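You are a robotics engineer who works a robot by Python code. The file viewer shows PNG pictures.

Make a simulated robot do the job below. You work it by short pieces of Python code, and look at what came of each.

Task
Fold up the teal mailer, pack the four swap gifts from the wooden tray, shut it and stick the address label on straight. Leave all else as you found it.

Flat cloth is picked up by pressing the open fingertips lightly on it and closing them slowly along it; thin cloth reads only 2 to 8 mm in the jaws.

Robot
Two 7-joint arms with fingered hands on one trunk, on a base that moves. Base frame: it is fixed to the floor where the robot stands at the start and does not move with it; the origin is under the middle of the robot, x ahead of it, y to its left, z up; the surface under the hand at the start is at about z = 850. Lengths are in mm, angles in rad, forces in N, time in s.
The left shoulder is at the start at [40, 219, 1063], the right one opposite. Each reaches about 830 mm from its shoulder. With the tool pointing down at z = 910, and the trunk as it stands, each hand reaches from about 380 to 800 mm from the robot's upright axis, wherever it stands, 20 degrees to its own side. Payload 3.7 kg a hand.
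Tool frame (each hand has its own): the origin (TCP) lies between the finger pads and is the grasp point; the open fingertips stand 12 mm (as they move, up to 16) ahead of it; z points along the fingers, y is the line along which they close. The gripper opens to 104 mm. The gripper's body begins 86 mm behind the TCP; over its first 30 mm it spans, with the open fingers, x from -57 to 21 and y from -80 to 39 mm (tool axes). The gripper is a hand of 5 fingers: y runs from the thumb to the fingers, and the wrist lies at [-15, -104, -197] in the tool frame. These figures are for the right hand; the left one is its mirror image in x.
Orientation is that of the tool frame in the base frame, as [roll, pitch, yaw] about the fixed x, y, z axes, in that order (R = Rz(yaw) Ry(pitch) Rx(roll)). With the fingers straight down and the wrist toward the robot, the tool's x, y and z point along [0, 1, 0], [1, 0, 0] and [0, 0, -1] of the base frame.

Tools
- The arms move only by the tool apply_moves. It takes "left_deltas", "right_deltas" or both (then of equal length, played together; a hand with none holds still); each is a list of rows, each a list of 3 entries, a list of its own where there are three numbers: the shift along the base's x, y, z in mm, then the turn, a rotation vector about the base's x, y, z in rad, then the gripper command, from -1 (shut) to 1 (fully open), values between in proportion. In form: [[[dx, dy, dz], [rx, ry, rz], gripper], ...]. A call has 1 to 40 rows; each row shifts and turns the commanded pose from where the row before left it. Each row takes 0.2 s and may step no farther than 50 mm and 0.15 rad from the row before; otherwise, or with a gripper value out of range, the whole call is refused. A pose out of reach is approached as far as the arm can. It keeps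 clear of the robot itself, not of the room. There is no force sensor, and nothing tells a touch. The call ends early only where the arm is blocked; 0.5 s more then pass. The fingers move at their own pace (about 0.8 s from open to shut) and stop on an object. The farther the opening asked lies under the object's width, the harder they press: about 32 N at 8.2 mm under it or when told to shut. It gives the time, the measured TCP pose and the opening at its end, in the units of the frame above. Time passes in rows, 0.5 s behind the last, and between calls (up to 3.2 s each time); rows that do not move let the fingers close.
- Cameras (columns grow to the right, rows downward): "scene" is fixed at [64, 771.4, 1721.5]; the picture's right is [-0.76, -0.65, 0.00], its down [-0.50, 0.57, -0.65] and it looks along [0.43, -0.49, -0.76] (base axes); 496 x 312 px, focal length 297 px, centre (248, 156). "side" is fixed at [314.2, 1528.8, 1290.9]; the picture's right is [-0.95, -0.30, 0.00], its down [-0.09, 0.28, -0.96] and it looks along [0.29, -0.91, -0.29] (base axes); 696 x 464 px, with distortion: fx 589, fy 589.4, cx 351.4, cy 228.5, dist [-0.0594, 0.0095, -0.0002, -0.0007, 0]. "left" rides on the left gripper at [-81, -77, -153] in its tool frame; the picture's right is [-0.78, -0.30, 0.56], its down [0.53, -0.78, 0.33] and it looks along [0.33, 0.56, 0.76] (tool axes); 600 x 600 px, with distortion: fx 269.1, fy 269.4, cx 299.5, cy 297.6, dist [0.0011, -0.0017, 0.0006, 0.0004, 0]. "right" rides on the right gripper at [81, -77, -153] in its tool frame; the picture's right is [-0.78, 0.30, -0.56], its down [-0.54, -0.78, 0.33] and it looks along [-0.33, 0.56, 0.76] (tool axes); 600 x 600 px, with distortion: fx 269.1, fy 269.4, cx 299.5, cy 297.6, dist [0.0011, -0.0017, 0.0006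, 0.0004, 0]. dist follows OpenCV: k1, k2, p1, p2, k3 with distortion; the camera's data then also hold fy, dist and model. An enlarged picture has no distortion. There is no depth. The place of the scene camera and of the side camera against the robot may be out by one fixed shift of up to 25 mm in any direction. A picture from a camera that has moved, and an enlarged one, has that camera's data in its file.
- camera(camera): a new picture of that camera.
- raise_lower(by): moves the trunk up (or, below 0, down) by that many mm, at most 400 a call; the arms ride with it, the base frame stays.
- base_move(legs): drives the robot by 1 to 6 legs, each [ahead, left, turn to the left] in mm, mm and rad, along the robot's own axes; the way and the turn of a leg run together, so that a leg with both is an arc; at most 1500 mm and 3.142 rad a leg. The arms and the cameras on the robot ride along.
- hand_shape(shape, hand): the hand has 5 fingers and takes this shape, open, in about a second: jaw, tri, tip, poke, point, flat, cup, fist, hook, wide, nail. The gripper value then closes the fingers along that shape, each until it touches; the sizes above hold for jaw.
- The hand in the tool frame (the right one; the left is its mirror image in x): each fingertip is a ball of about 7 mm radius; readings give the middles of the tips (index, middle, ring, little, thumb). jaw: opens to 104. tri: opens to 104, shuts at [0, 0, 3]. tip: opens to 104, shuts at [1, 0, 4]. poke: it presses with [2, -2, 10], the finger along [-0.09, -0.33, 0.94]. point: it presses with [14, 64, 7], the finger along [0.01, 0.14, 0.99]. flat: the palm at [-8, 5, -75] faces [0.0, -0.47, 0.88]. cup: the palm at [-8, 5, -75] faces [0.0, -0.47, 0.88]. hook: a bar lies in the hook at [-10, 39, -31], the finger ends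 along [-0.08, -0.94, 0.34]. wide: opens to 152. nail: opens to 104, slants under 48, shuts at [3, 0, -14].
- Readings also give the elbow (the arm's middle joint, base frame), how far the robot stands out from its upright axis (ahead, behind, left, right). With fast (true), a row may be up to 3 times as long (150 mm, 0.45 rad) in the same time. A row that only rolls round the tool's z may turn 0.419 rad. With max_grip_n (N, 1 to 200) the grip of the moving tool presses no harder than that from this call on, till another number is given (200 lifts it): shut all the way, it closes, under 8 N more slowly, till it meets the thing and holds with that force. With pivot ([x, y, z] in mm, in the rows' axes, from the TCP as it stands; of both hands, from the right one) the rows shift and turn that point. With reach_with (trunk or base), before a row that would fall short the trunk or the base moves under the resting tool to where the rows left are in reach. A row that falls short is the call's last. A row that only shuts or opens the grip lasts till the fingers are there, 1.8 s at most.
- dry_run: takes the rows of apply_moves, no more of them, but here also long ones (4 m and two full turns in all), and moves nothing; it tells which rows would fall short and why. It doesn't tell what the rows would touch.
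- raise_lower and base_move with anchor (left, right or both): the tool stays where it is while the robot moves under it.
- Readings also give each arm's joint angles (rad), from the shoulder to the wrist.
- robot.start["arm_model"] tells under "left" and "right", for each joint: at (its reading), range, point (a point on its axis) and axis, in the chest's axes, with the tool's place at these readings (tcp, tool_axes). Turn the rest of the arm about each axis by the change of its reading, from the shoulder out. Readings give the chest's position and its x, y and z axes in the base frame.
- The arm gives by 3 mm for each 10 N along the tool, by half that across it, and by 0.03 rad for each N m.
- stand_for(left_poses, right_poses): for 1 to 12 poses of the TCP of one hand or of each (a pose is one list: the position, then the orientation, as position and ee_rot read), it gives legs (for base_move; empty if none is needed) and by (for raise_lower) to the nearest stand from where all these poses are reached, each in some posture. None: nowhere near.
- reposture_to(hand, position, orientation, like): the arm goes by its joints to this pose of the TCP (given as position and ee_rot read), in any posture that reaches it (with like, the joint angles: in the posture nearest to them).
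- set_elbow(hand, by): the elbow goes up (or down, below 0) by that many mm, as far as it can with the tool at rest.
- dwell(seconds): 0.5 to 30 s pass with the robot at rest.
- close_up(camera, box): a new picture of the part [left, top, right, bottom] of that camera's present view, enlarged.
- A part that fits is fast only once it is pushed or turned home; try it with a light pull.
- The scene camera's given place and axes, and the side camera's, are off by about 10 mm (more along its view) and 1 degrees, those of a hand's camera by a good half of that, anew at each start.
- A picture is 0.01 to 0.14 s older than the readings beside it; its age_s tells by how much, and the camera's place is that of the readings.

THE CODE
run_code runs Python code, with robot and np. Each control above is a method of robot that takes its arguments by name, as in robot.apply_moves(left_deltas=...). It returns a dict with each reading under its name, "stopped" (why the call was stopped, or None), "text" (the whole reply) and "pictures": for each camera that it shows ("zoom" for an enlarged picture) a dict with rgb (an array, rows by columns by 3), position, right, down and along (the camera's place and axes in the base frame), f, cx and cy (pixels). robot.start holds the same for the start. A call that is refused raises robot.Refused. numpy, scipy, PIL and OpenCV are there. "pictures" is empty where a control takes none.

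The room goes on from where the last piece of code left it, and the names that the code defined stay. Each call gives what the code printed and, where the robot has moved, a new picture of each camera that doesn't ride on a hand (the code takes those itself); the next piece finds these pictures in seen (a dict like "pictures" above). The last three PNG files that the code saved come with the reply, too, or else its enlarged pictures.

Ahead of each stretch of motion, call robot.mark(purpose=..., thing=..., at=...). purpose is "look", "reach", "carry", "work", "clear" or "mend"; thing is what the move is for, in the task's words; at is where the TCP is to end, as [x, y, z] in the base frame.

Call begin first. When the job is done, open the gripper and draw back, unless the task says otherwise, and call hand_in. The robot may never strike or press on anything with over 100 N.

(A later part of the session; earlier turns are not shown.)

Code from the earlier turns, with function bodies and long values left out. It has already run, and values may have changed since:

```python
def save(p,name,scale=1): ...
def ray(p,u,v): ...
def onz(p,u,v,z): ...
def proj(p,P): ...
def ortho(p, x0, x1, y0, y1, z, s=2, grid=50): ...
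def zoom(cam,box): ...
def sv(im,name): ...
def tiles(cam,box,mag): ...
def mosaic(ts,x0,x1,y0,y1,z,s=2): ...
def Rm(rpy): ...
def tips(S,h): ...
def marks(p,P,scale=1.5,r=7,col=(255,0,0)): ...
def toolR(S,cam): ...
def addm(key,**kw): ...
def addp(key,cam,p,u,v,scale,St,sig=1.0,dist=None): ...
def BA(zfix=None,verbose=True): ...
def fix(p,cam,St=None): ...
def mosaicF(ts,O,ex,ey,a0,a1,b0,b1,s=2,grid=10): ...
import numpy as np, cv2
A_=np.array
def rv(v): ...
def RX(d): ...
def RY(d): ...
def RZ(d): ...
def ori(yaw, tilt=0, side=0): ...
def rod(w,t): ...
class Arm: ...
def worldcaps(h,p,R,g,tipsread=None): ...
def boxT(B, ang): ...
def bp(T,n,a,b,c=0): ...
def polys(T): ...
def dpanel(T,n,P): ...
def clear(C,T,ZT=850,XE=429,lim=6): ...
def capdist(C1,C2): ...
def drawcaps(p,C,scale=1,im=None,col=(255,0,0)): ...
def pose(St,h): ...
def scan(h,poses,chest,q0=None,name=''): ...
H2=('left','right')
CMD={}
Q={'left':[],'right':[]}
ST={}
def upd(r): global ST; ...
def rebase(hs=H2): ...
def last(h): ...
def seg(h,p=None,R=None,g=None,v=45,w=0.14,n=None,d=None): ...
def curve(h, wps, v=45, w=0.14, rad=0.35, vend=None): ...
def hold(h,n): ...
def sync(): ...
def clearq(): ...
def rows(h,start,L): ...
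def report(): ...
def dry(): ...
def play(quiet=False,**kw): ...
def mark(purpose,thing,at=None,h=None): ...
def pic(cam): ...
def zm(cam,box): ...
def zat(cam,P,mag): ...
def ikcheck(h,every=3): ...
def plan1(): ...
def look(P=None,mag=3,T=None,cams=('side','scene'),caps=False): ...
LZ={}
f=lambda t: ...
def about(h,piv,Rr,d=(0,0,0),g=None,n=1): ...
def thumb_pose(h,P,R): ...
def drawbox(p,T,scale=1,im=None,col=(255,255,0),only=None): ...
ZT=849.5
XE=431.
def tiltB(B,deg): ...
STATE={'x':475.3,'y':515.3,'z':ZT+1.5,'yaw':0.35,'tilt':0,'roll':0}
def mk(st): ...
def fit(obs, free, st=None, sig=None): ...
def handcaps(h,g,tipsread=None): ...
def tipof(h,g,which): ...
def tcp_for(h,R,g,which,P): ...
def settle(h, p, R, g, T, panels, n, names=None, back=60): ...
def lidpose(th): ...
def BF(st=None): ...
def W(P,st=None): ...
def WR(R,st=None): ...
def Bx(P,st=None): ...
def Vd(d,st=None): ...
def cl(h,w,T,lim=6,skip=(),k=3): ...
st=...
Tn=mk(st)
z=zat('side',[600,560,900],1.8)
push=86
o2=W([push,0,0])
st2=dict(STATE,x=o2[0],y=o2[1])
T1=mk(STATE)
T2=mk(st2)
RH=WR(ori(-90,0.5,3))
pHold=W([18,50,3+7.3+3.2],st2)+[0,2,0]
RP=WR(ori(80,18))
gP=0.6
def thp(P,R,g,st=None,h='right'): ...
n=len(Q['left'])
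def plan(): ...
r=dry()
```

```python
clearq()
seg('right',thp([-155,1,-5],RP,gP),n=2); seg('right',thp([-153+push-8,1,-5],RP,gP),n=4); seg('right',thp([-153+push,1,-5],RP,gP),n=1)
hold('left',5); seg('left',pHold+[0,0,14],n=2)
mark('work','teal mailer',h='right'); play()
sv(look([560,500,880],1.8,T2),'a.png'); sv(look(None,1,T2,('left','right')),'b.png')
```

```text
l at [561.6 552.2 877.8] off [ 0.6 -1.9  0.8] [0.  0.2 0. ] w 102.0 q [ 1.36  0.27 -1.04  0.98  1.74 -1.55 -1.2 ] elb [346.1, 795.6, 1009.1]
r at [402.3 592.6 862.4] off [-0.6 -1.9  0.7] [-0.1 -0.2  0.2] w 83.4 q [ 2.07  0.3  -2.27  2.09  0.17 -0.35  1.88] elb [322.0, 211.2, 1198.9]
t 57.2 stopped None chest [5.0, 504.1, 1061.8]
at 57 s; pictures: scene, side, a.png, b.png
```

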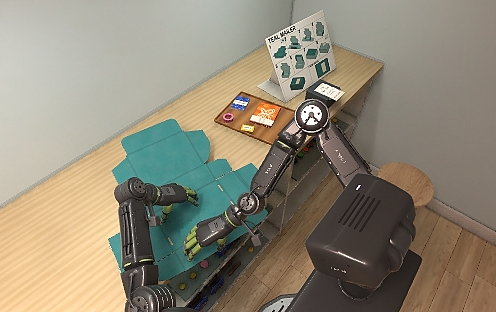

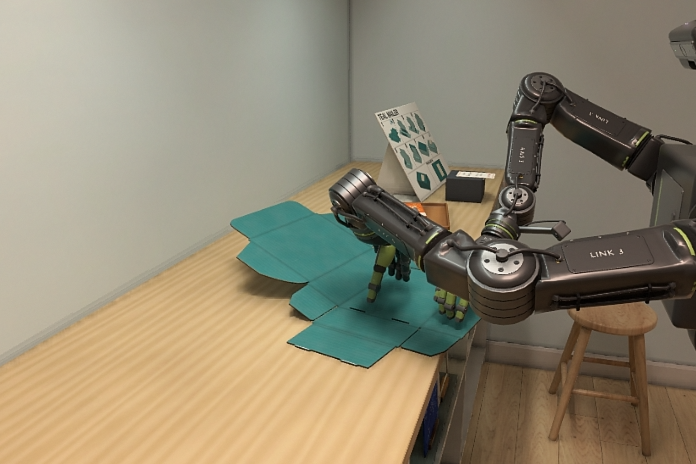

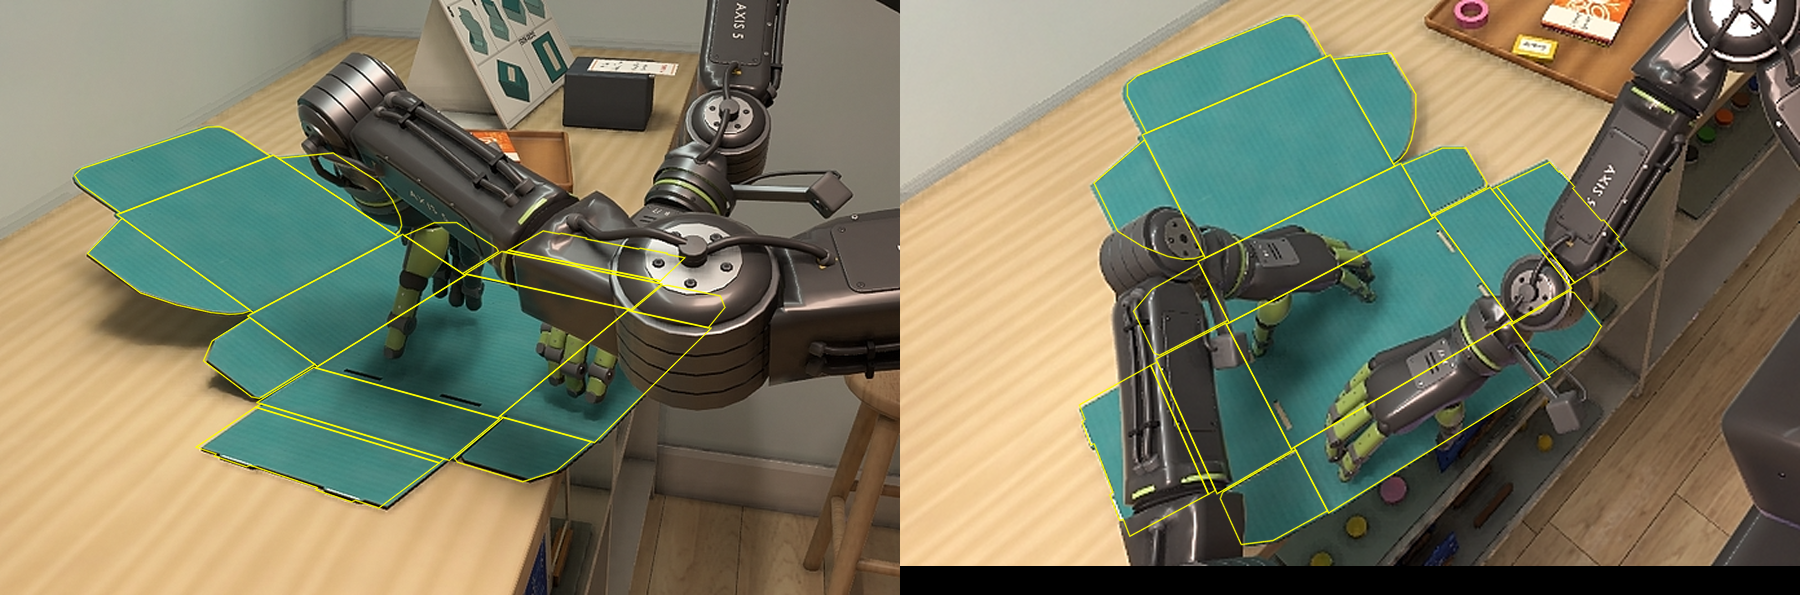

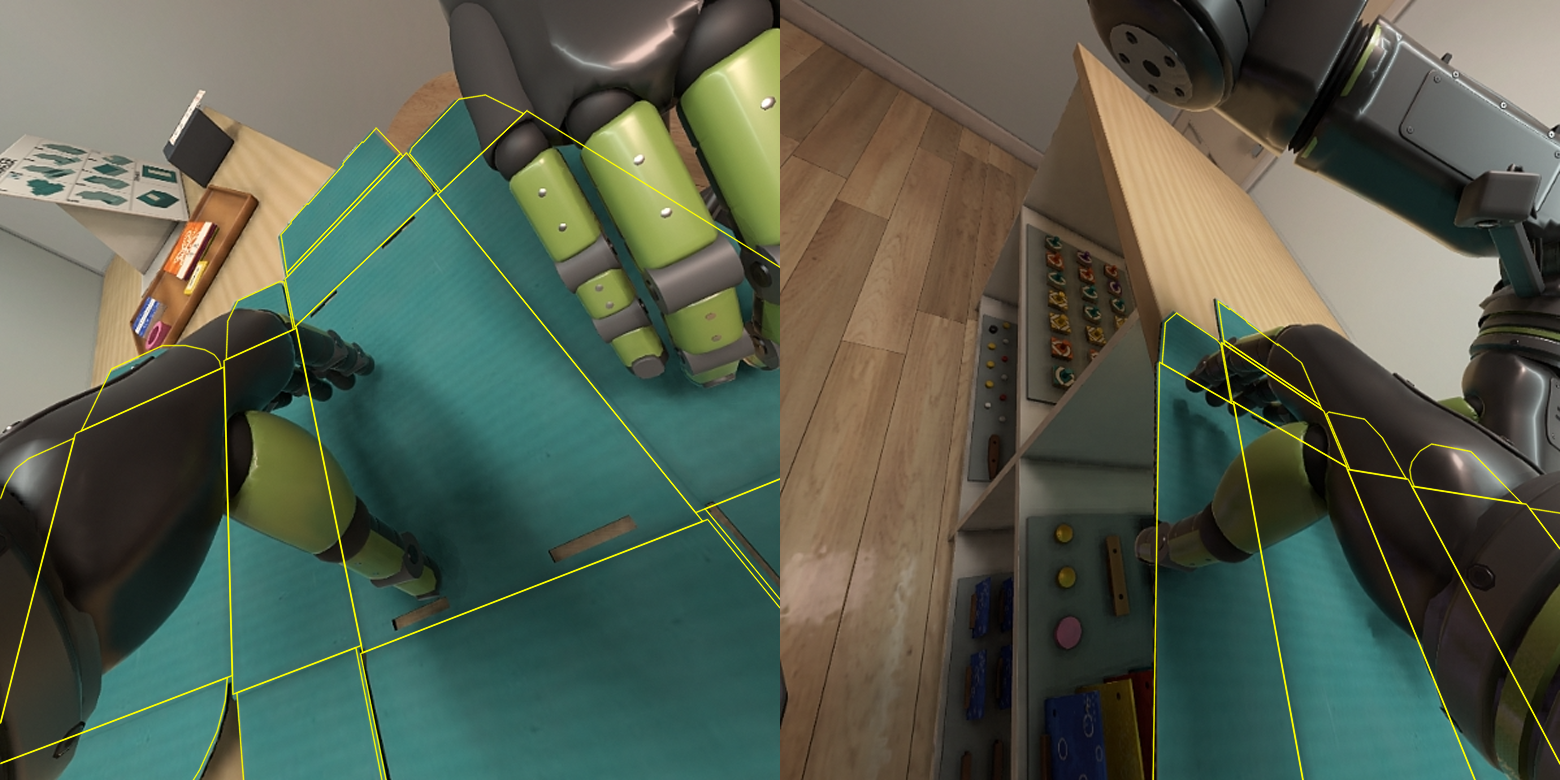

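```python
STATE.update(x=st2['x']-0.3,y=st2['y']+0.8)
TH=['thumb','thumbD']
RF=WR(ori(50,42)); gF=-0.25
def frontpose(th,b=-72):
    T=mk(dict(STATE,front=th)); R=WR(ori(50,42-10*np.clip((th-60)/100,0,1)))
    p=tcp_for('right',R,gF,'thumb',bp(T,'front',-81.4-62+3*min(1,th/90),b,-9)); p,s=settle('right',p,R,gF,T,['front'],T['front'][0][:,2],TH,25)
    return p,R,T,s
CL=worldcaps('left',pHold,RH,1)
for th in (0,15,30,45,60,75,90,105,120,135,150,160,168):
    p,R,T,s=frontpose(th); print(th,round(s,1),cl('right',(p,R,gF),T,8,(),5),capdist(CL,worldcaps('right',p,R,gF)),cl('left',(pHold,RH,1),T,8,('floor','table')))
```

```text
0 15.7 [(0.0, 'thumbD', 'front'), (1.1, 'middle', 'front'), (1.4, 'index', 'front'), (4.8, 'ring', 'front')] (np.float64(106.4), 'index', 'ring') []
15 7.1 [(0.0, 'thumbD', 'front'), (4.0, 'thumb', 'front')] (np.float64(108.4), 'indexD', 'ring') []
30 1.6 [(0.0, 'thumbD', 'front'), (1.6, 'thumb', 'front')] (np.float64(105.3), 'indexP', 'ring') []
45 0.0 [(0.0, 'thumb', 'front'), (2.6, 'thumbD', 'front')] (np.float64(99.9), 'indexP', 'ring') []
60 -0.0 [(-0.0, 'thumb', 'front'), (6.4, 'thumbD', 'front')] (np.float64(93.7), 'indexP', 'ring') []
75 0.0 [(-0.0, 'thumb', 'front')] (np.float64(84.3), 'indexP', 'middle') []
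90 0.0 [(0.0, 'thumb', 'front')] (np.float64(73.2), 'indexP', 'middle') []
105 0.0 [(0.0, 'thumb', 'front')] (np.float64(62.3), 'indexP', 'middle') []
120 -0.0 [(-0.0, 'thumb', 'front')] (np.float64(51.0), 'indexP', 'index') []
135 -0.0 [(-0.0, 'thumb', 'front')] (np.float64(39.5), 'indexP', 'index') []
150 0.0 [(-0.0, 'thumb', 'front')] (np.float64(29.5), 'indexP', 'index') []
160 -0.0 [(0.0, 'thumb', 'front')] (np.float64(25.1), 'indexD', 'index') []
168 -0.0 [(-0.0, 'thumb', 'front')] (np.float64(21.7), 'indexD', 'index') []
at 57 s; pictures: none, as the robot has not moved
```

```python
def frontpose(th,b=-72,g=None):
    g=0.1-0.35*np.clip(th/60,0,1) if g is None else g
    T=mk(dict(STATE,front=th)); R=WR(ori(50,42-10*np.clip((th-60)/100,0,1)))
    p=tcp_for('right',R,g,'thumb',bp(T,'front',-81.4-65+6*min(1,th/60),b,-9)); p,s=settle('right',p,R,g,T,['front'],T['front'][0][:,2],TH,25)
    return p+[0,2,0],R,g,T
clearq()
seg('left',pHold+[0,0,3],n=1); seg('left',pHold+[0,0,-8],n=3)
p0,R_,g_,T=frontpose(0); pre=p0+Vd([-26,-14,-4])
curve('right',[(last('right')[0]+Vd([-28,-6,2]),None,None),(pre+Vd([-8,8,8]),R_,g_),(pre,R_,g_),(p0+[0,0,-4],R_,g_)],v=25,vend=12)
for w in Q['right']: print(cl('right',w,T,6))
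for th in (8,20,35,50,65,80,95,110,125,138,150):
    p,R,g,T=frontpose(th); seg('right',p,R,g)
r=dry()
if 'every row is in reach' in r['text']:
    mark('work','teal mailer',h='right'); play()
    print(Bx(tips(ST,'left')).round(1)); print(Bx(tips(ST,'right')).round(1))
    sv(look([530,500,880],2.5,T),'a.png'); sv(look(None,1,T,('left','right')),'b.png')
```

```text
[]
[]
[]
[]
[]
[]
[]
[(2.5, 'thumbD', 'front')]
19 rows: right hand would fall short: row 5, 6 (row 5: joint 4 at its end (1 is at the shoulder); short by 13.0 mm and 0.087 rad; another posture of the arm reaches the last pose; with reach_with the robot looks for a place from which the rows are in reach)
left fingertips at the last pose, as now bent (base frame): [[539.0, 498.0, 852.0], [556.0, 493.0, 852.0], [571.0, 489.0, 857.0], [586.0, 487.0, 877.0], [577.0, 609.0, 853.0]]
right fingertips at the last pose, as now bent (base frame): [[526.0, 491.0, 930.0], [535.0, 476.0, 929.0], [544.0, 462.0, 933.0], [545.0, 444.0, 946.0], [461.0, 439.0, 877.0]]
at 57 s; pictures: scene, side
```

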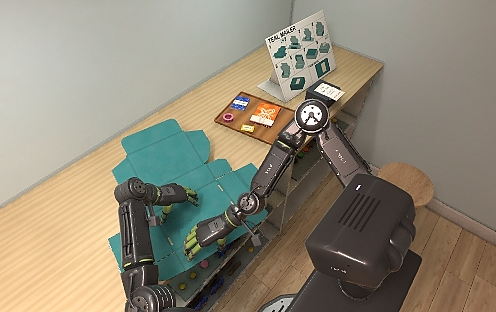

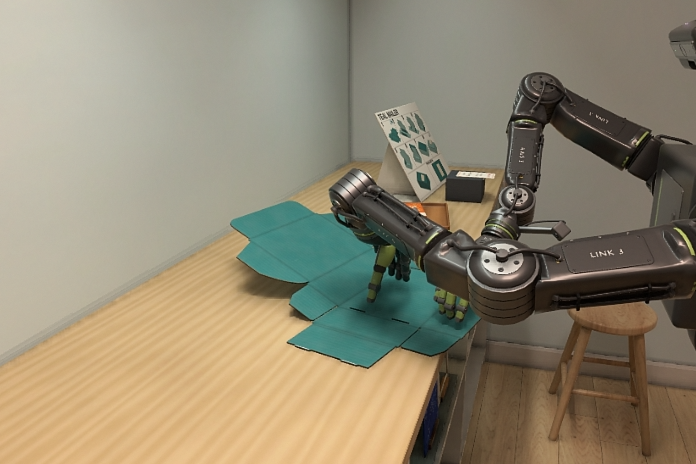

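```python
def frontpose(th,g=None):
    u=np.clip(th/90,0,1); b=-50-20*u
    g=0.15-0.4*np.clip(th/60,0,1) if g is None else g
    T=mk(dict(STATE,front=th)); R=WR(ori(66-12*u,42-10*np.clip((th-60)/100,0,1)))
    p=tcp_for('right',R,g,'thumb',bp(T,'front',-81.4-65+6*min(1,th/60),b,-9)); p,s=settle('right',p,R,g,T,['front'],T['front'][0][:,2],TH,45)
    return p+[0,2,0],R,g,T,s
print([(th,round(frontpose(th)[4],1),cl('right',frontpose(th)[:3],frontpose(th)[3],5)) for th in (0,8,20,35,50)])
clearq()
seg('left',pHold+[0,0,3],n=1); seg('left',pHold+[0,0,-8],n=3)
p0,R_,g_,T,s=frontpose(0); pre=p0+Vd([-22,-6,-4])
curve('right',[(last('right')[0]+Vd([-26,-6,2]),None,None),(pre+Vd([-4,6,8]),R_,g_),(pre,R_,g_),(p0+[0,0,-4],R_,g_)],v=22,vend=12)
for w in Q['right']: print(cl('right',w,T,6))
for th in (8,20,35,50,65,80,95,110,125,138,150):
    p,R,g,T,s=frontpose(th); seg('right',p,R,g)
print([capdist(CL,worldcaps('right',*w))[0] for w in Q['right'][-3:]])
r=dry()
```

```text
[(0, np.float64(35.1), [(-4.9, 'thumbB', 'front'), (-4.6, 'middle', 'front'), (-4.2, 'index', 'front')]), (8, np.float64(22.1), [(0.5, 'thumbD', 'front'), (4.5, 'thumbB', 'front')]), (20, np.float64(12.0), [(0.6, 'thumbD', 'front')]), (35, np.float64(4.6), [(0.4, 'thumbD', 'front'), (4.3, 'thumb', 'front')]), (50, np.float64(-0.0), [(0.4, 'thumb', 'front'), (1.2, 'thumbD', 'front')])]
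[]
[]
[]
[(4.9, 'middle', 'front'), (5.4, 'index', 'front')]
[(-0.6, 'middle', 'front'), (-0.2, 'index', 'front'), (3.1, 'ring', 'front')]
[(-7.5, 'index', 'front'), (-7.5, 'middle', 'front'), (-5.0, 'ring', 'front')]
[(-7.5, 'index', 'front'), (-7.5, 'middle', 'front'), (-5.1, 'thumbB', 'front')]
[np.float64(44.7), np.float64(34.9), np.float64(26.3)]
18 rows: every row is in reach
left fingertips at the last pose, as now bent (base frame): [[539.0, 498.0, 852.0], [556.0, 493.0, 852.0], [571.0, 489.0, 857.0], [586.0, 487.0, 877.0], [577.0, 609.0, 853.0]]
right fingertips at the last pose, as now bent (base frame): [[524.0, 496.0, 930.0], [533.0, 482.0, 929.0], [543.0, 468.0, 932.0], [546.0, 451.0, 946.0], [462.0, 440.0, 876.0]]
at 57 s; pictures: scene, side
```

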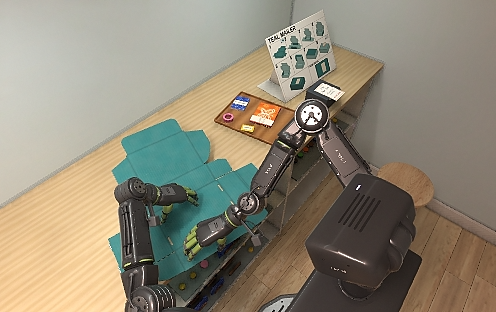

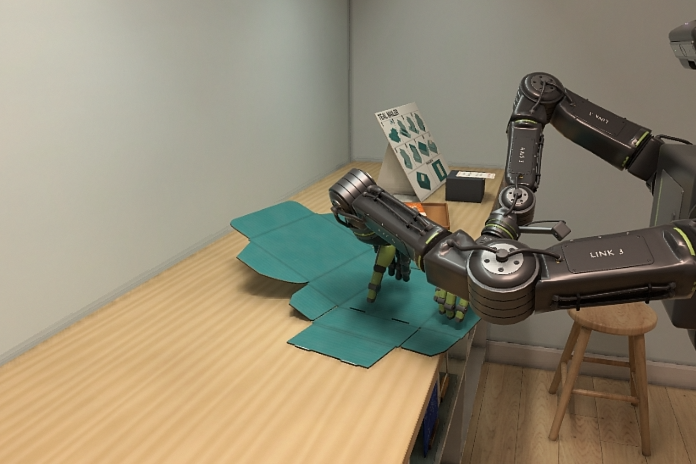

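```python
def frontpose(th,g=None):
    u=np.clip(th/90,0,1); b=-45-25*u
    g=0.3-0.55*np.clip(th/60,0,1) if g is None else g
    T=mk(dict(STATE,front=th)); R=WR(RY(-8*(1-u))@ori(63-9*u,42-10*np.clip((th-60)/100,0,1)))
    p=tcp_for('right',R,g,'thumb',bp(T,'front',-81.4-69+10*min(1,th/55),b,-9)); p,s=settle('right',p,R,g,T,['front'],T['front'][0][:,2],TH,45)
    return p+[0,2,0],R,g,T,s
print([(th,round(frontpose(th)[4],1),cl('right',frontpose(th)[:3],frontpose(th)[3],5)) for th in (0,8,20,35,50)])
def plan():
    clearq()
    seg('left',pHold+[0,0,3],n=1); seg('left',pHold+[0,0,-8],n=3)
    p0,R_,g_,T,s=frontpose(0); pre=p0+Vd([-17,-4,-3])
    curve('right',[(last('right')[0]+Vd([-26,-6,2]),None,None),(pre+Vd([-3,4,6]),R_,g_),(pre,R_,g_),(p0+[0,0,-3],R_,g_)],v=22,vend=10)
    for w in Q['right']: print(cl('right',w,T,6))
    for th in (8,20,35,50,65,80,95,110,125,138,150):
        p,R,g,T,s=frontpose(th); seg('right',p,R,g)
plan(); r=dry(); clearq()
```

```text
[(0, np.float64(13.7), [(0.5, 'thumbD', 'front')]), (8, np.float64(9.9), [(0.6, 'thumbD', 'front'), (4.2, 'thumb', 'front')]), (20, np.float64(5.9), [(0.4, 'thumbD', 'front'), (3.1, 'thumb', 'front')]), (35, np.float64(2.0), [(0.5, 'thumbD', 'front'), (2.3, 'thumb', 'front')]), (50, np.float64(-0.0), [(0.4, 'thumb', 'front'), (2.5, 'thumbD', 'front')])]
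[]
[]
[]
[]
[]
[]
[(1.9, 'thumbD', 'front')]
18 rows: every row is in reach
left fingertips at the last pose, as now bent (base frame): [[539.0, 498.0, 852.0], [556.0, 493.0, 852.0], [571.0, 489.0, 857.0], [586.0, 487.0, 877.0], [577.0, 609.0, 853.0]]
right fingertips at the last pose, as now bent (base frame): [[524.0, 496.0, 929.0], [533.0, 482.0, 929.0], [543.0, 468.0, 932.0], [546.0, 451.0, 945.0], [462.0, 440.0, 876.0]]
at 57 s; pictures: scene, side
```

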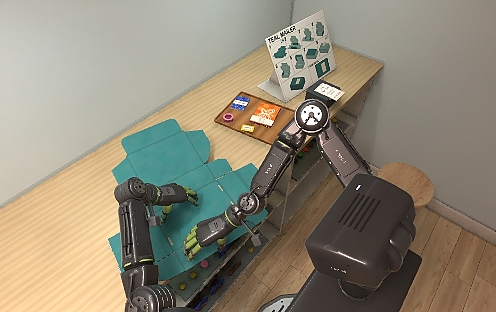

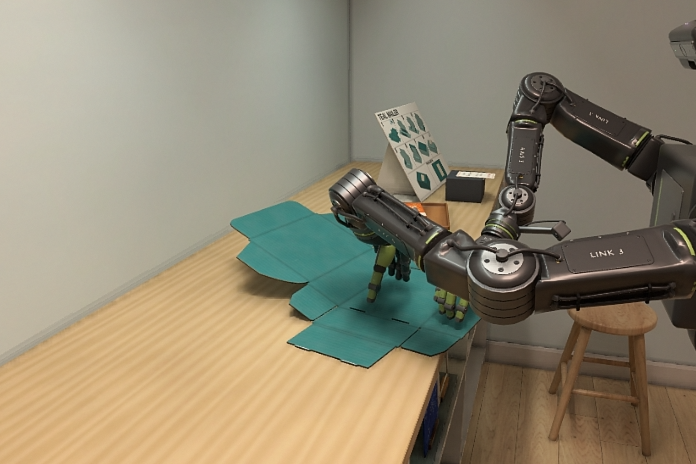

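```python
clearq()
seg('left',pHold+[0,0,3],n=1); seg('left',pHold+[0,0,-8],n=3)
p0,R_,g_,T,s=frontpose(0); pre=p0+Vd([-17,-4,-3])
curve('right',[(last('right')[0]+Vd([-26,-6,2]),None,None),(pre+Vd([-3,4,6]),R_,g_),(pre,R_,g_),(p0+[0,0,-3],R_,g_)],v=22,vend=10)
for th in (8,20,35,50,65,80,95):
    p,R,g,T,s=frontpose(th); seg('right',p,R,g)
mark('work','teal mailer',at=frontpose(150)[0]); play()
print(Bx(tips(ST,'left')).round(1)); print(Bx(tips(ST,'right')).round(1))
sv(look([530,500,880],2.5,T),'a.png'); sv(look(None,1,T,('left','right')),'b.png')
```

```text
l at [562.1 548.5 862.9] off [ 1.1 -5.6  7.9] [-0.9 -0.4  0.2] w 93.5 q [ 1.35  0.28 -1.08  0.98  1.76 -1.51 -1.23] elb [342.7, 796.9, 1004.1]
r at [443.5 476.8 928.9] off [-0.6 -2.7 -0.6] [ 0.5 -0.1  0. ] w 45.6 q [ 1.85  0.84 -2.09  2.41 -0.07 -0.85  1.81] elb [263.6, 63.0, 1118.2]
t 60.5 stopped None chest [3.5, 502.0, 1064.0]
[[ 15.9 -13.1  11.2]
 [ 31.6 -15.   12.7]
 [ 47.6 -13.2  16.8]
 [ 61.9 -10.4  36.3]
 [ 21.4 103.4  11.2]]
[[-65.1 -32.   92.6]
 [-51.6 -43.2  93.3]
 [-39.7 -52.6  95.9]
 [-30.5 -67.  107.3]
 [-88.3 -76.6  54.2]]
at 62 s; pictures: scene, side, a.png, b.png
```

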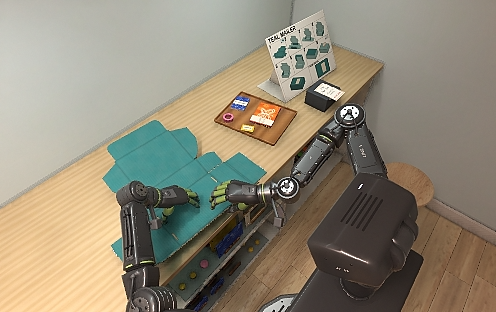

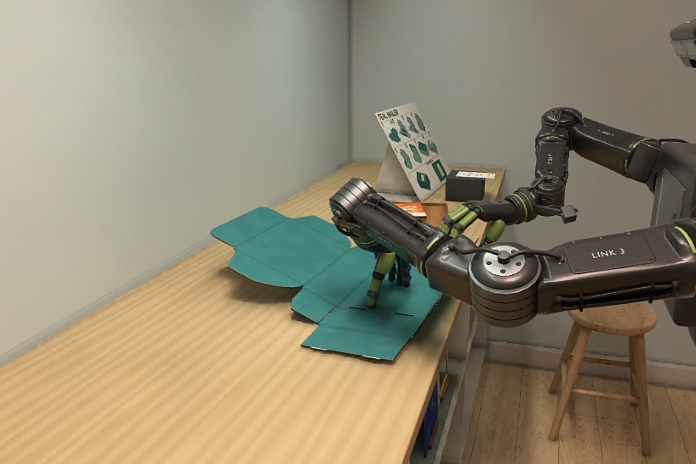

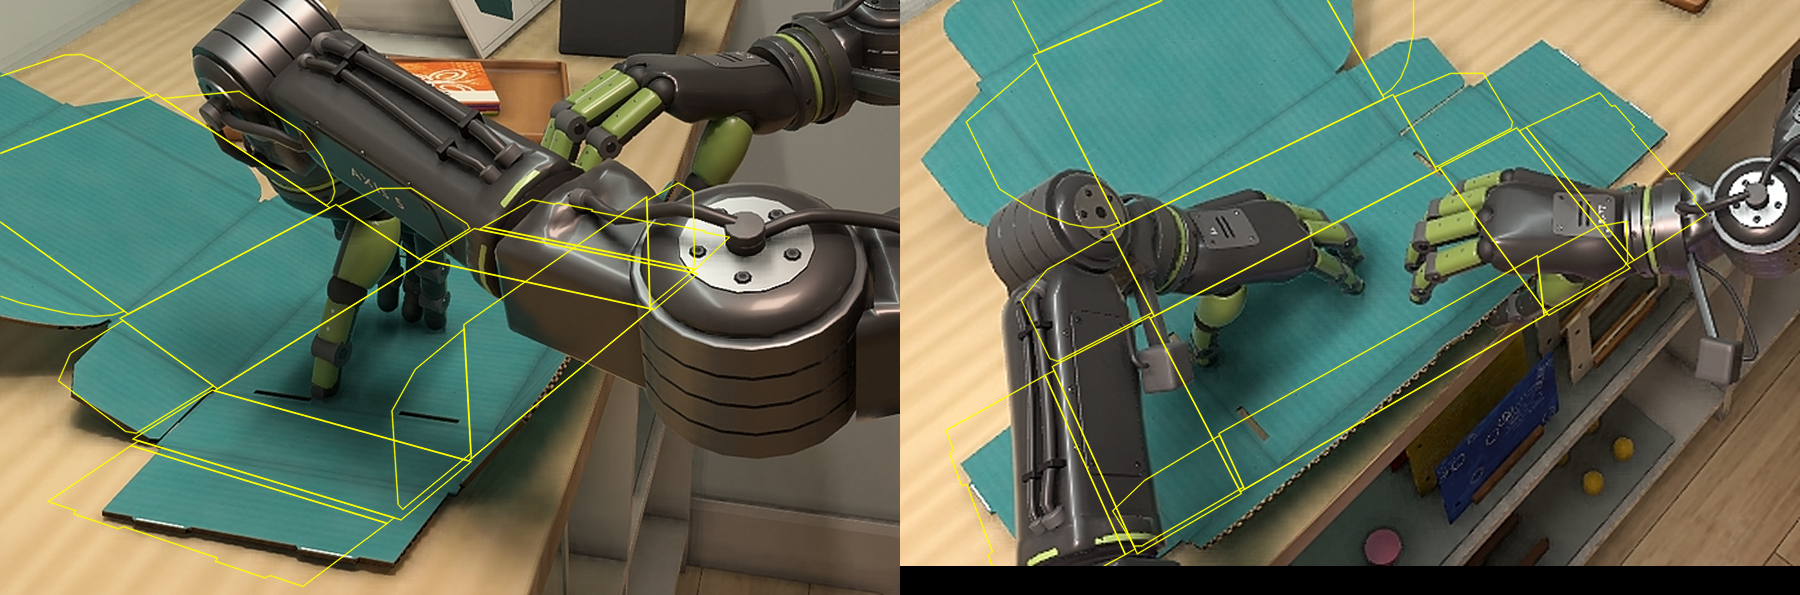

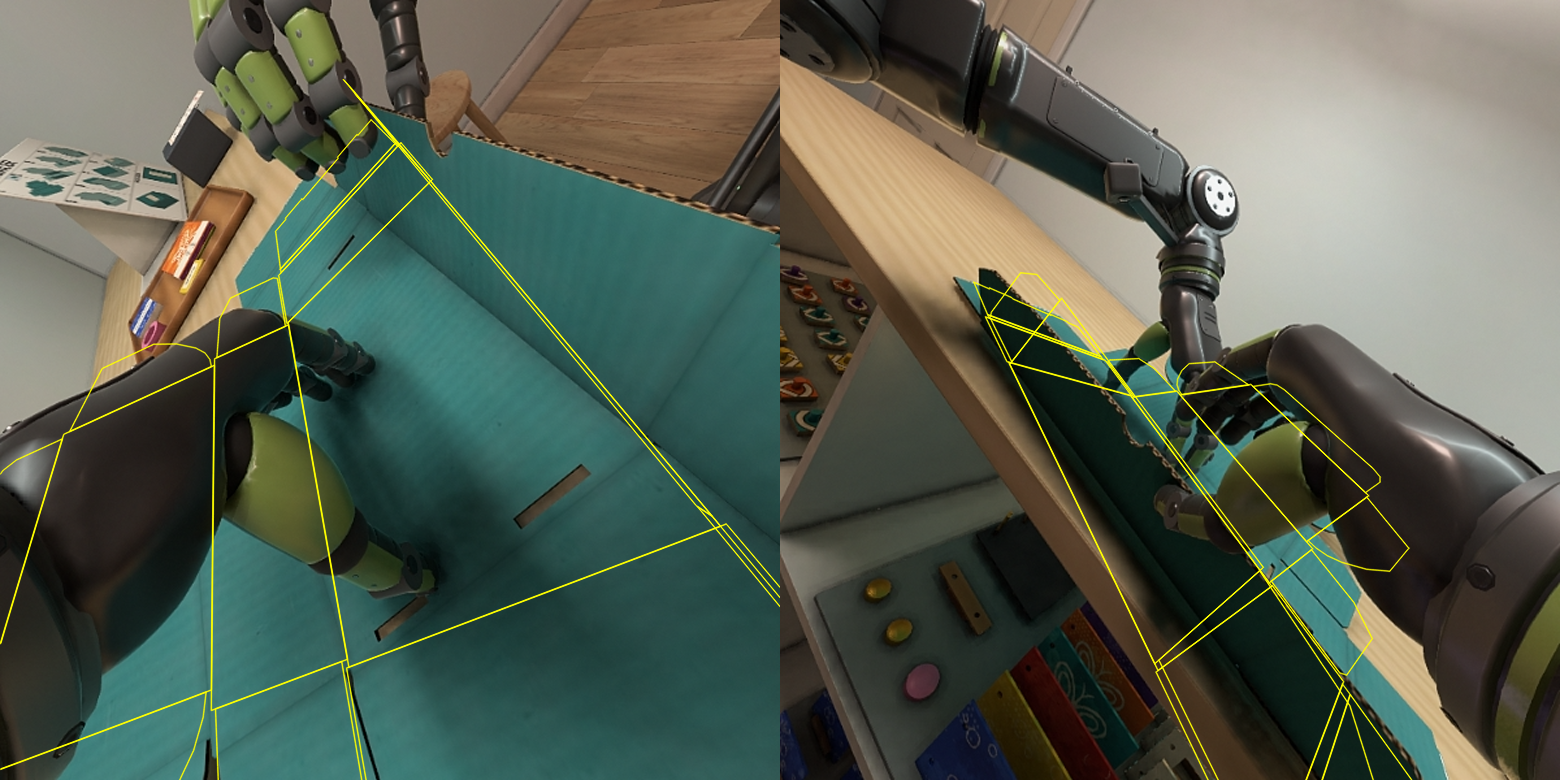

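```python
def mk(st):
    B=(A_([st['x'],st['y'],st['z']]),RZ(st['yaw'])@RY(st.get('pitch',0))@RX(st.get('roll',0)))
    if st.get('tilt',0): B=tiltB(B,st['tilt'])
    return boxT(B,st)
st=fit([('side',103,511,'inL',76,280.6),('side',393,560,'inL',-76,280.6),('side',71,392,'beL',138.5,200),('side',255,391,'floor',60,119),('side',400,413,'floor',-26.5,119),('side',458,420,'floor',-60,119),
 ('scene',22,160,'flL',286,180),('scene',767,133,'inR',-76,-280.6),('scene',641,40,'inR',76,-280.6),('scene',60,463,'inL',76,280.6),('scene',341,408,'floor',-26.5,119),('scene',364,438,'floor',-60,119),('scene',515,154,'floor',60,-119),
 ('left',519,522,'floor',-26.5,119.2),('left',586,470,'floor',-60,119.2),('left',379,636,'floor',60,119.2),('left',330,268,'floor',-26.5,-119.2),('left',353,237,'floor',-60,-119.2),('left',426,122,'front',-156.4,-11,0),('left',452,134,'front',-156.4,11,0),
 ('right',173,277,'inL',-76,280.6),('right',342,419,'front',-156.4,11,0),('right',371,449,'front',-156.4,-11,0)],['x','y','z','yaw','pitch','roll','front','back','outL','outR'],dict(STATE,front=60,yaw=-5,x=550))
Tn=mk(st)
sv(np.hstack([drawbox(LZ['side'][0],Tn,LZ['side'][1])[:565],drawbox(LZ['scene'][0],Tn,LZ['scene'][1])[:565]]),'a.png')
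sv(np.hstack([drawbox(LZ[h][0],Tn,1.3) for h in H2]),'b.png')
print([bp(Tn,'floor',a,b,-1.5).round(1) for a in(-81,81) for b in(-125,125)]); print(Bx(tips(ST,'left'),st).round(1)); print(Bx(tips(ST,'right'),st).round(1))
```

```text
{'x': 549.2, 'y': 493.1, 'z': 852.6, 'yaw': -4.4, 'pitch': 1.4, 'roll': 0.2, 'front': 60.2, 'back': 22.8, 'outL': 0.7, 'outR': 0.6} res [0.9 0.5 1.4 0.3 0.7 0.2 0.6 0.4 0.2 0.9 1.5 2.  0.6 0.7 1.4 1.3 1.1 1.4 1.  0.7 0.5 1.5 1.8]
[array([458.9, 374.6, 852.7]), array([477.9, 623.9, 853.4]), array([620.4, 362.3, 848.7]), array([639.4, 611.6, 849.4])]
[[ -7.7  -1.   11.2]
 [  7.4  -6.   12.7]
 [ 23.4  -7.3  16.8]
 [ 38.   -7.4  36.3]
 [ 20.8 112.1  11.2]]
[[ -90.8   -3.5   92.6]
 [ -79.8  -17.2   93.3]
 [ -70.   -28.7   95.9]
 [ -63.7  -44.7  107.3]
 [-122.3  -42.7   54.2]]
at 62 s; pictures: a.png, b.png
```

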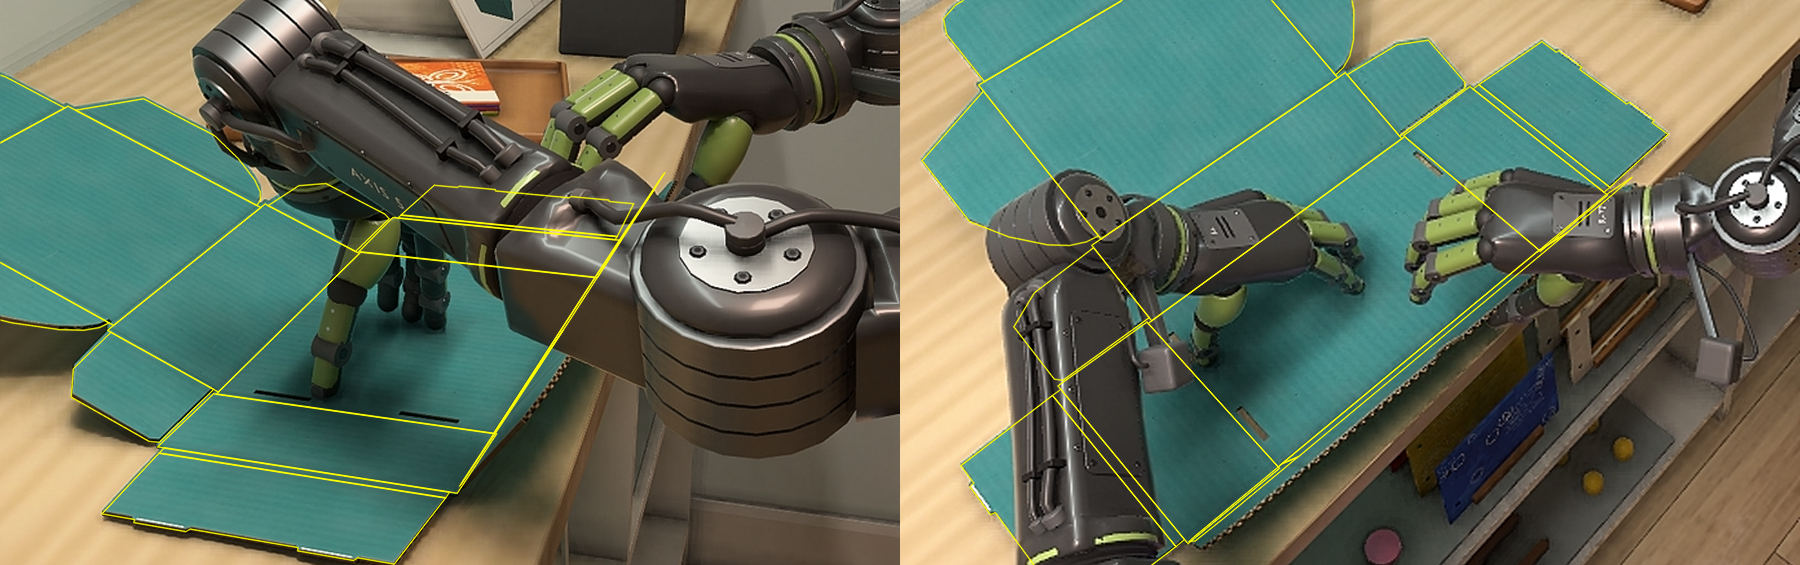

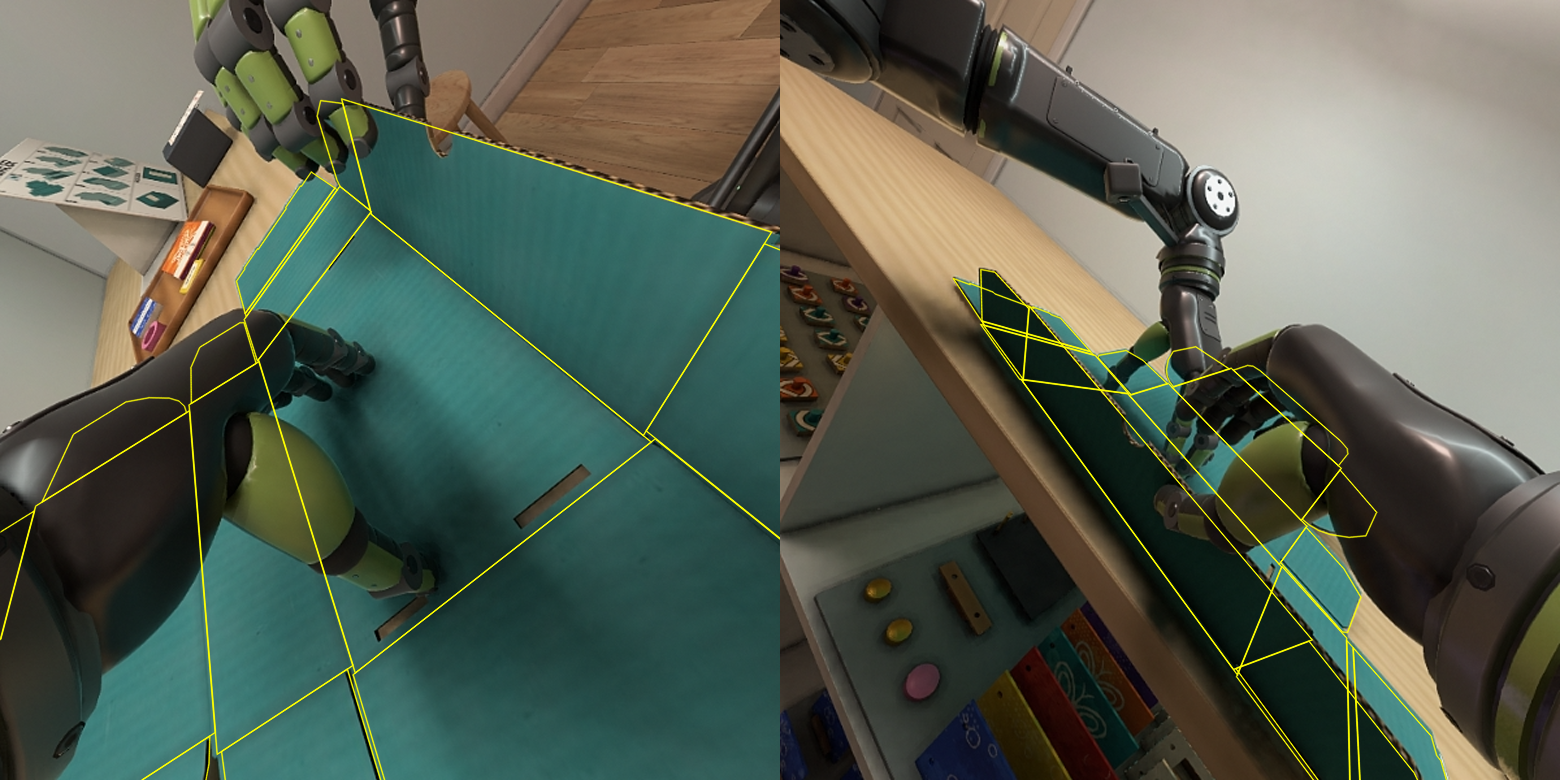

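```python
STATE.update(x=st['x'],y=st['y'],yaw=st['yaw'],back=22.8)
CL=worldcaps('left',*pose(ST,'left'),1,ST['left_fingertips'])
def frontpose(th):
    u=np.clip((th-62)/80,0,1); b=-45-45*u**1.5; g=-0.25-0.15*u
    T=mk(dict(STATE,front=th)); R=WR(ori(43+25*u,39-7*u))
    p=tcp_for('right',R,g,'thumb',bp(T,'front',-81.4-65,b,-9)); p,s=settle('right',p,R,g,T,['front'],T['front'][0][:,2],TH,45)
    return p+[0,2,0],R,g,T,s
print(CMD['right'][0],frontpose(64)[0])
for th in (72,90,110,125,135,142,148):
    p,R,g,T,s=frontpose(th); print(th,cl('right',(p,R,g),T,6),capdist(CL,worldcaps('right',p,R,g)),[(float(a),b,c) for a,b,c in clear(CL,T,ZT,XE,8) if c not in('floor','table','outL')][:2])
clearq(); seg('left',d=[0,0,-5.5],n=3); hold('right',3)
for th in (72,84,96,108,120,131,141):
    p,R,g,T,s=frontpose(th); seg('right',p,R,g)
mark('work','teal mailer',h='right'); play()
print(Bx(tips(ST,'left')).round(1)); print(Bx(tips(ST,'right')).round(1))
sv(look([530,500,880],2.5,T),'a.png'); sv(look(None,1,T,('left','right')),'b.png')
```

```text
[444.14 479.51 929.5 ] [443.16 471.32 924.47]
72 [(0.1, 'thumb', 'front')] (np.float64(64.4), 'indexP', 'middle') []
90 [(0.2, 'thumb', 'front')] (np.float64(56.2), 'indexP', 'middle') []
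110 [(0.1, 'thumb', 'front')] (np.float64(47.6), 'middleP', 'middle') []
125 [(0.1, 'thumb', 'front')] (np.float64(42.2), 'middleP', 'middle') []
135 [(0.1, 'thumb', 'front')] (np.float64(41.9), 'middleP', 'middle') []
142 [(0.1, 'thumb', 'front')] (np.float64(43.6), 'middleP', 'middle') [(4.0, 'indexD', 'front'), (5.0, 'indexP', 'front')]
148 [(0.1, 'thumb', 'front')] (np.float64(41.4), 'middleP', 'index') [(-0.2, 'indexD', 'front'), (5.5, 'indexP', 'front')]
l at [562.7 549.3 862.4] off [ 1.7 -4.8 12.9] [-0.9 -0.7  0.3] w 91.4 q [ 1.35  0.28 -1.08  0.98  1.75 -1.51 -1.23] elb [344.2, 797.1, 1002.3]
r at [511.9 422.  917.6] off [-2.3 -3.4  4. ] [ 0.3  0.2 -0.1] w 31.4 q [ 1.92  0.92 -2.14  1.86 -0.06  0.23  1.69] elb [244.0, 46.6, 1120.9]
t 64.1 stopped None chest [2.8, 503.6, 1059.7]
[[ -7.   -0.2  10.6]
 [  9.   -2.3  10.6]
 [ 24.   -6.5  16.2]
 [ 38.5  -6.5  35.8]
 [ 19.1 114.2  10. ]]
[[-28.5 -52.   76.8]
 [-12.8 -57.4  77.4]
 [  1.4 -64.7  79.9]
 [ 14.1 -76.   91.9]
 [-39.9 -89.4  53.2]]
at 65 s; pictures: scene, side, a.png, b.png
```

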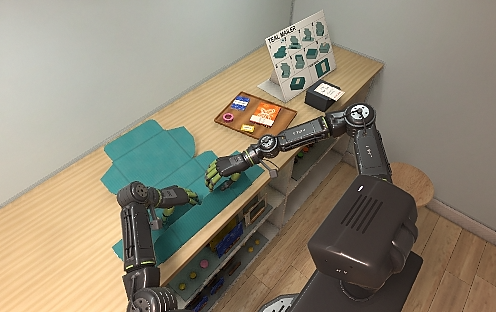

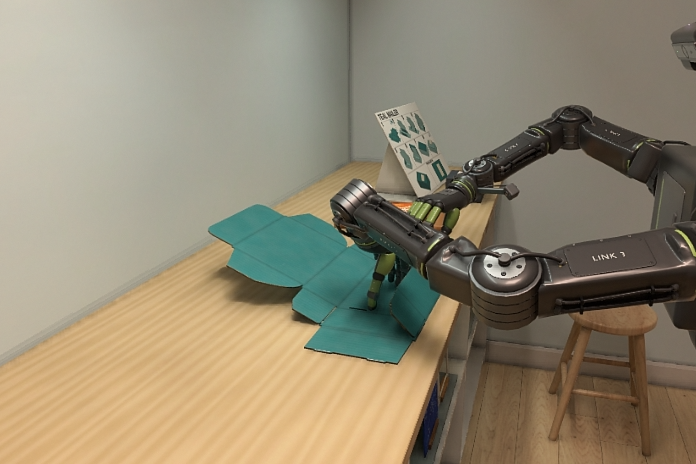

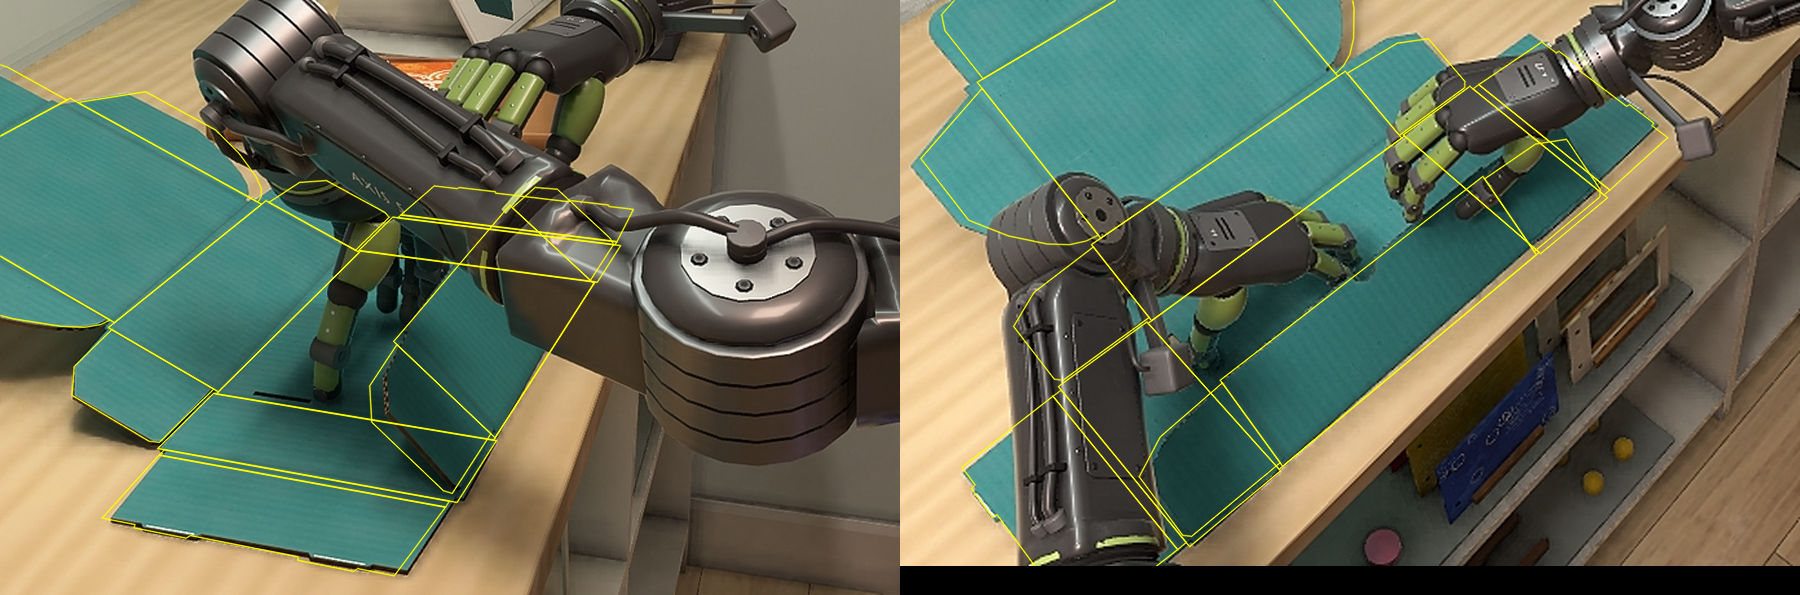

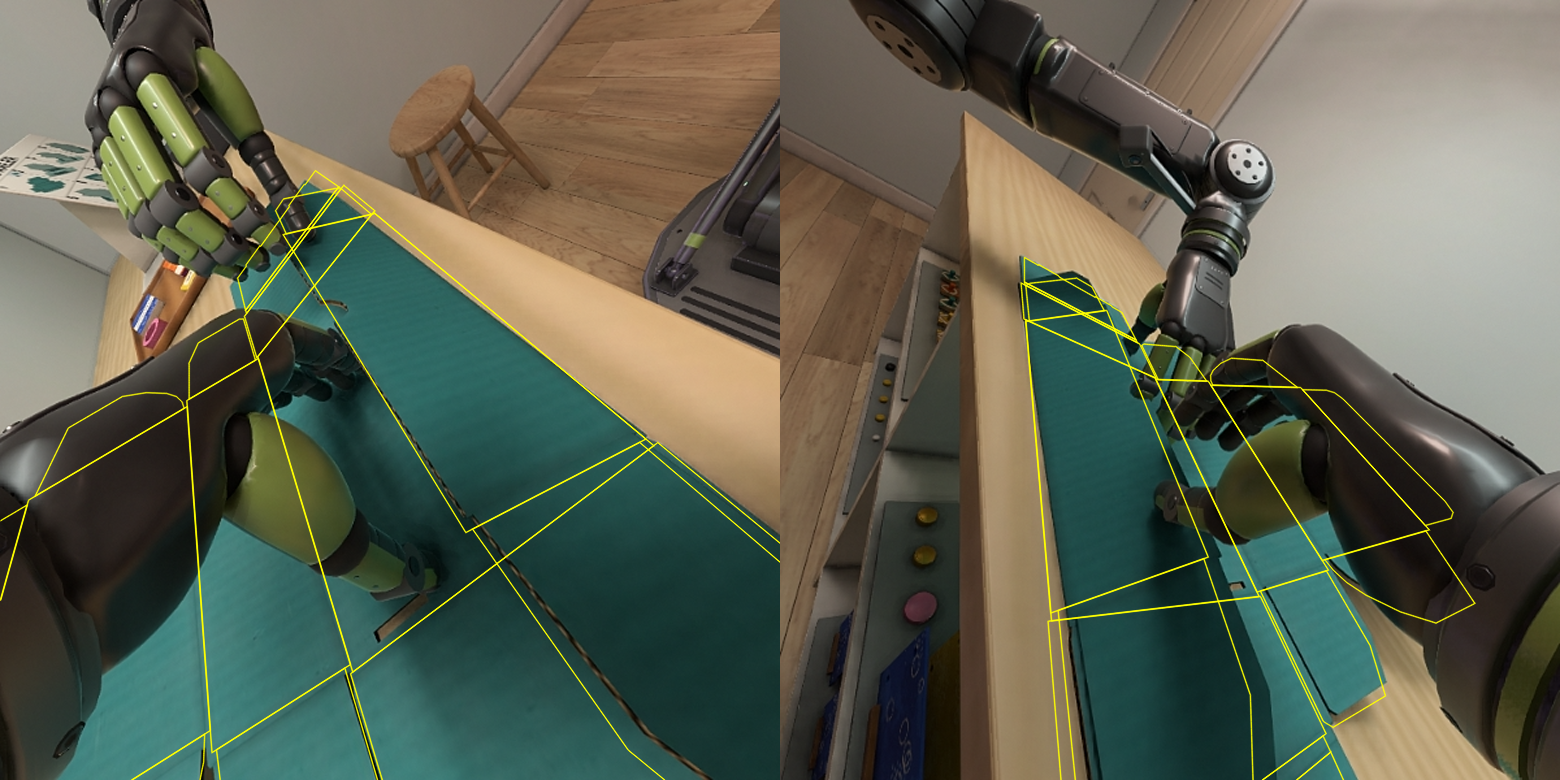

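```python
st=fit([('side',109,520,'inL',76,280.6),('side',400,570,'inL',-76,280.6),('side',73,396,'beL',138.5,200),('side',385,411,'feL',-138.5,200,0),
 ('scene',12,164,'flL',286,180),('scene',756,125,'inR',-76,-280.6),('scene',630,34,'inR',76,-280.6),('scene',61,469,'inL',76,280.6),
 ('left',379,636,'floor',60,119.2),('left',478,525,'front',-156.4,122.6,0),('left',633,712,'feL',-151,175,0),('left',345,308,'front',-156.4,11,0)],['x','y','yaw','front','back'],dict(STATE,front=135))
STATE.update(x=st['x'],y=st['y'],yaw=st['yaw'])
r=robot.dwell(seconds=3); upd(r); report()
clearq()
for th in (128,115,102,90,78):
    p,R,g,T,s=frontpose(th); seg('right',p,R,g)
mark('clear','teal mailer',h='right'); play()
sv(look([530,500,880],2.5,T),'a.png'); sv(look(None,1,T,('left','right')),'b.png')
```

```text
{'x': 553.4, 'y': 492.4, 'yaw': -2.7, 'front': 132.6, 'back': 22.7} res [1.4 1.8 0.5 0.7 0.3 2.3 0.3 1.7 1.9 4.1 4.1 6.8]
l at [562.4 549.6 862.6] off [ 1.4 -4.5 13.1] [-0.9 -0.7  0.3] w 91.7 q [ 1.35  0.28 -1.08  0.98  1.75 -1.51 -1.23] elb [344.2, 797.1, 1002.3]
r at [512.6 421.1 918.5] off [-1.6 -4.3  4.9] [ 0.1  0.2 -0.2] w 31.5 q [ 1.93  0.92 -2.15  1.85 -0.07  0.23  1.69] elb [242.5, 42.6, 1123.3]
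t 70.2 stopped None chest [2.4, 503.3, 1059.6]
l at [562.5 549.7 862.6] off [ 1.5 -4.4 13.1] [-0.8 -0.6  0.2] w 91.7 q [ 1.35  0.28 -1.08  0.98  1.75 -1.51 -1.23] elb [344.2, 797.1, 1002.3]
r at [461.  460.6 931.1] off [-0.  -3.4  0.2] [ 0.1 -0.1  0.1] w 35.9 q [ 1.92  0.93 -2.12  2.3  -0.06 -0.51  1.77] elb [240.0, 41.2, 1120.1]
t 72.3 stopped None chest [2.9, 503.4, 1060.2]
at 73 s; pictures: scene, side, a.png, b.png
```

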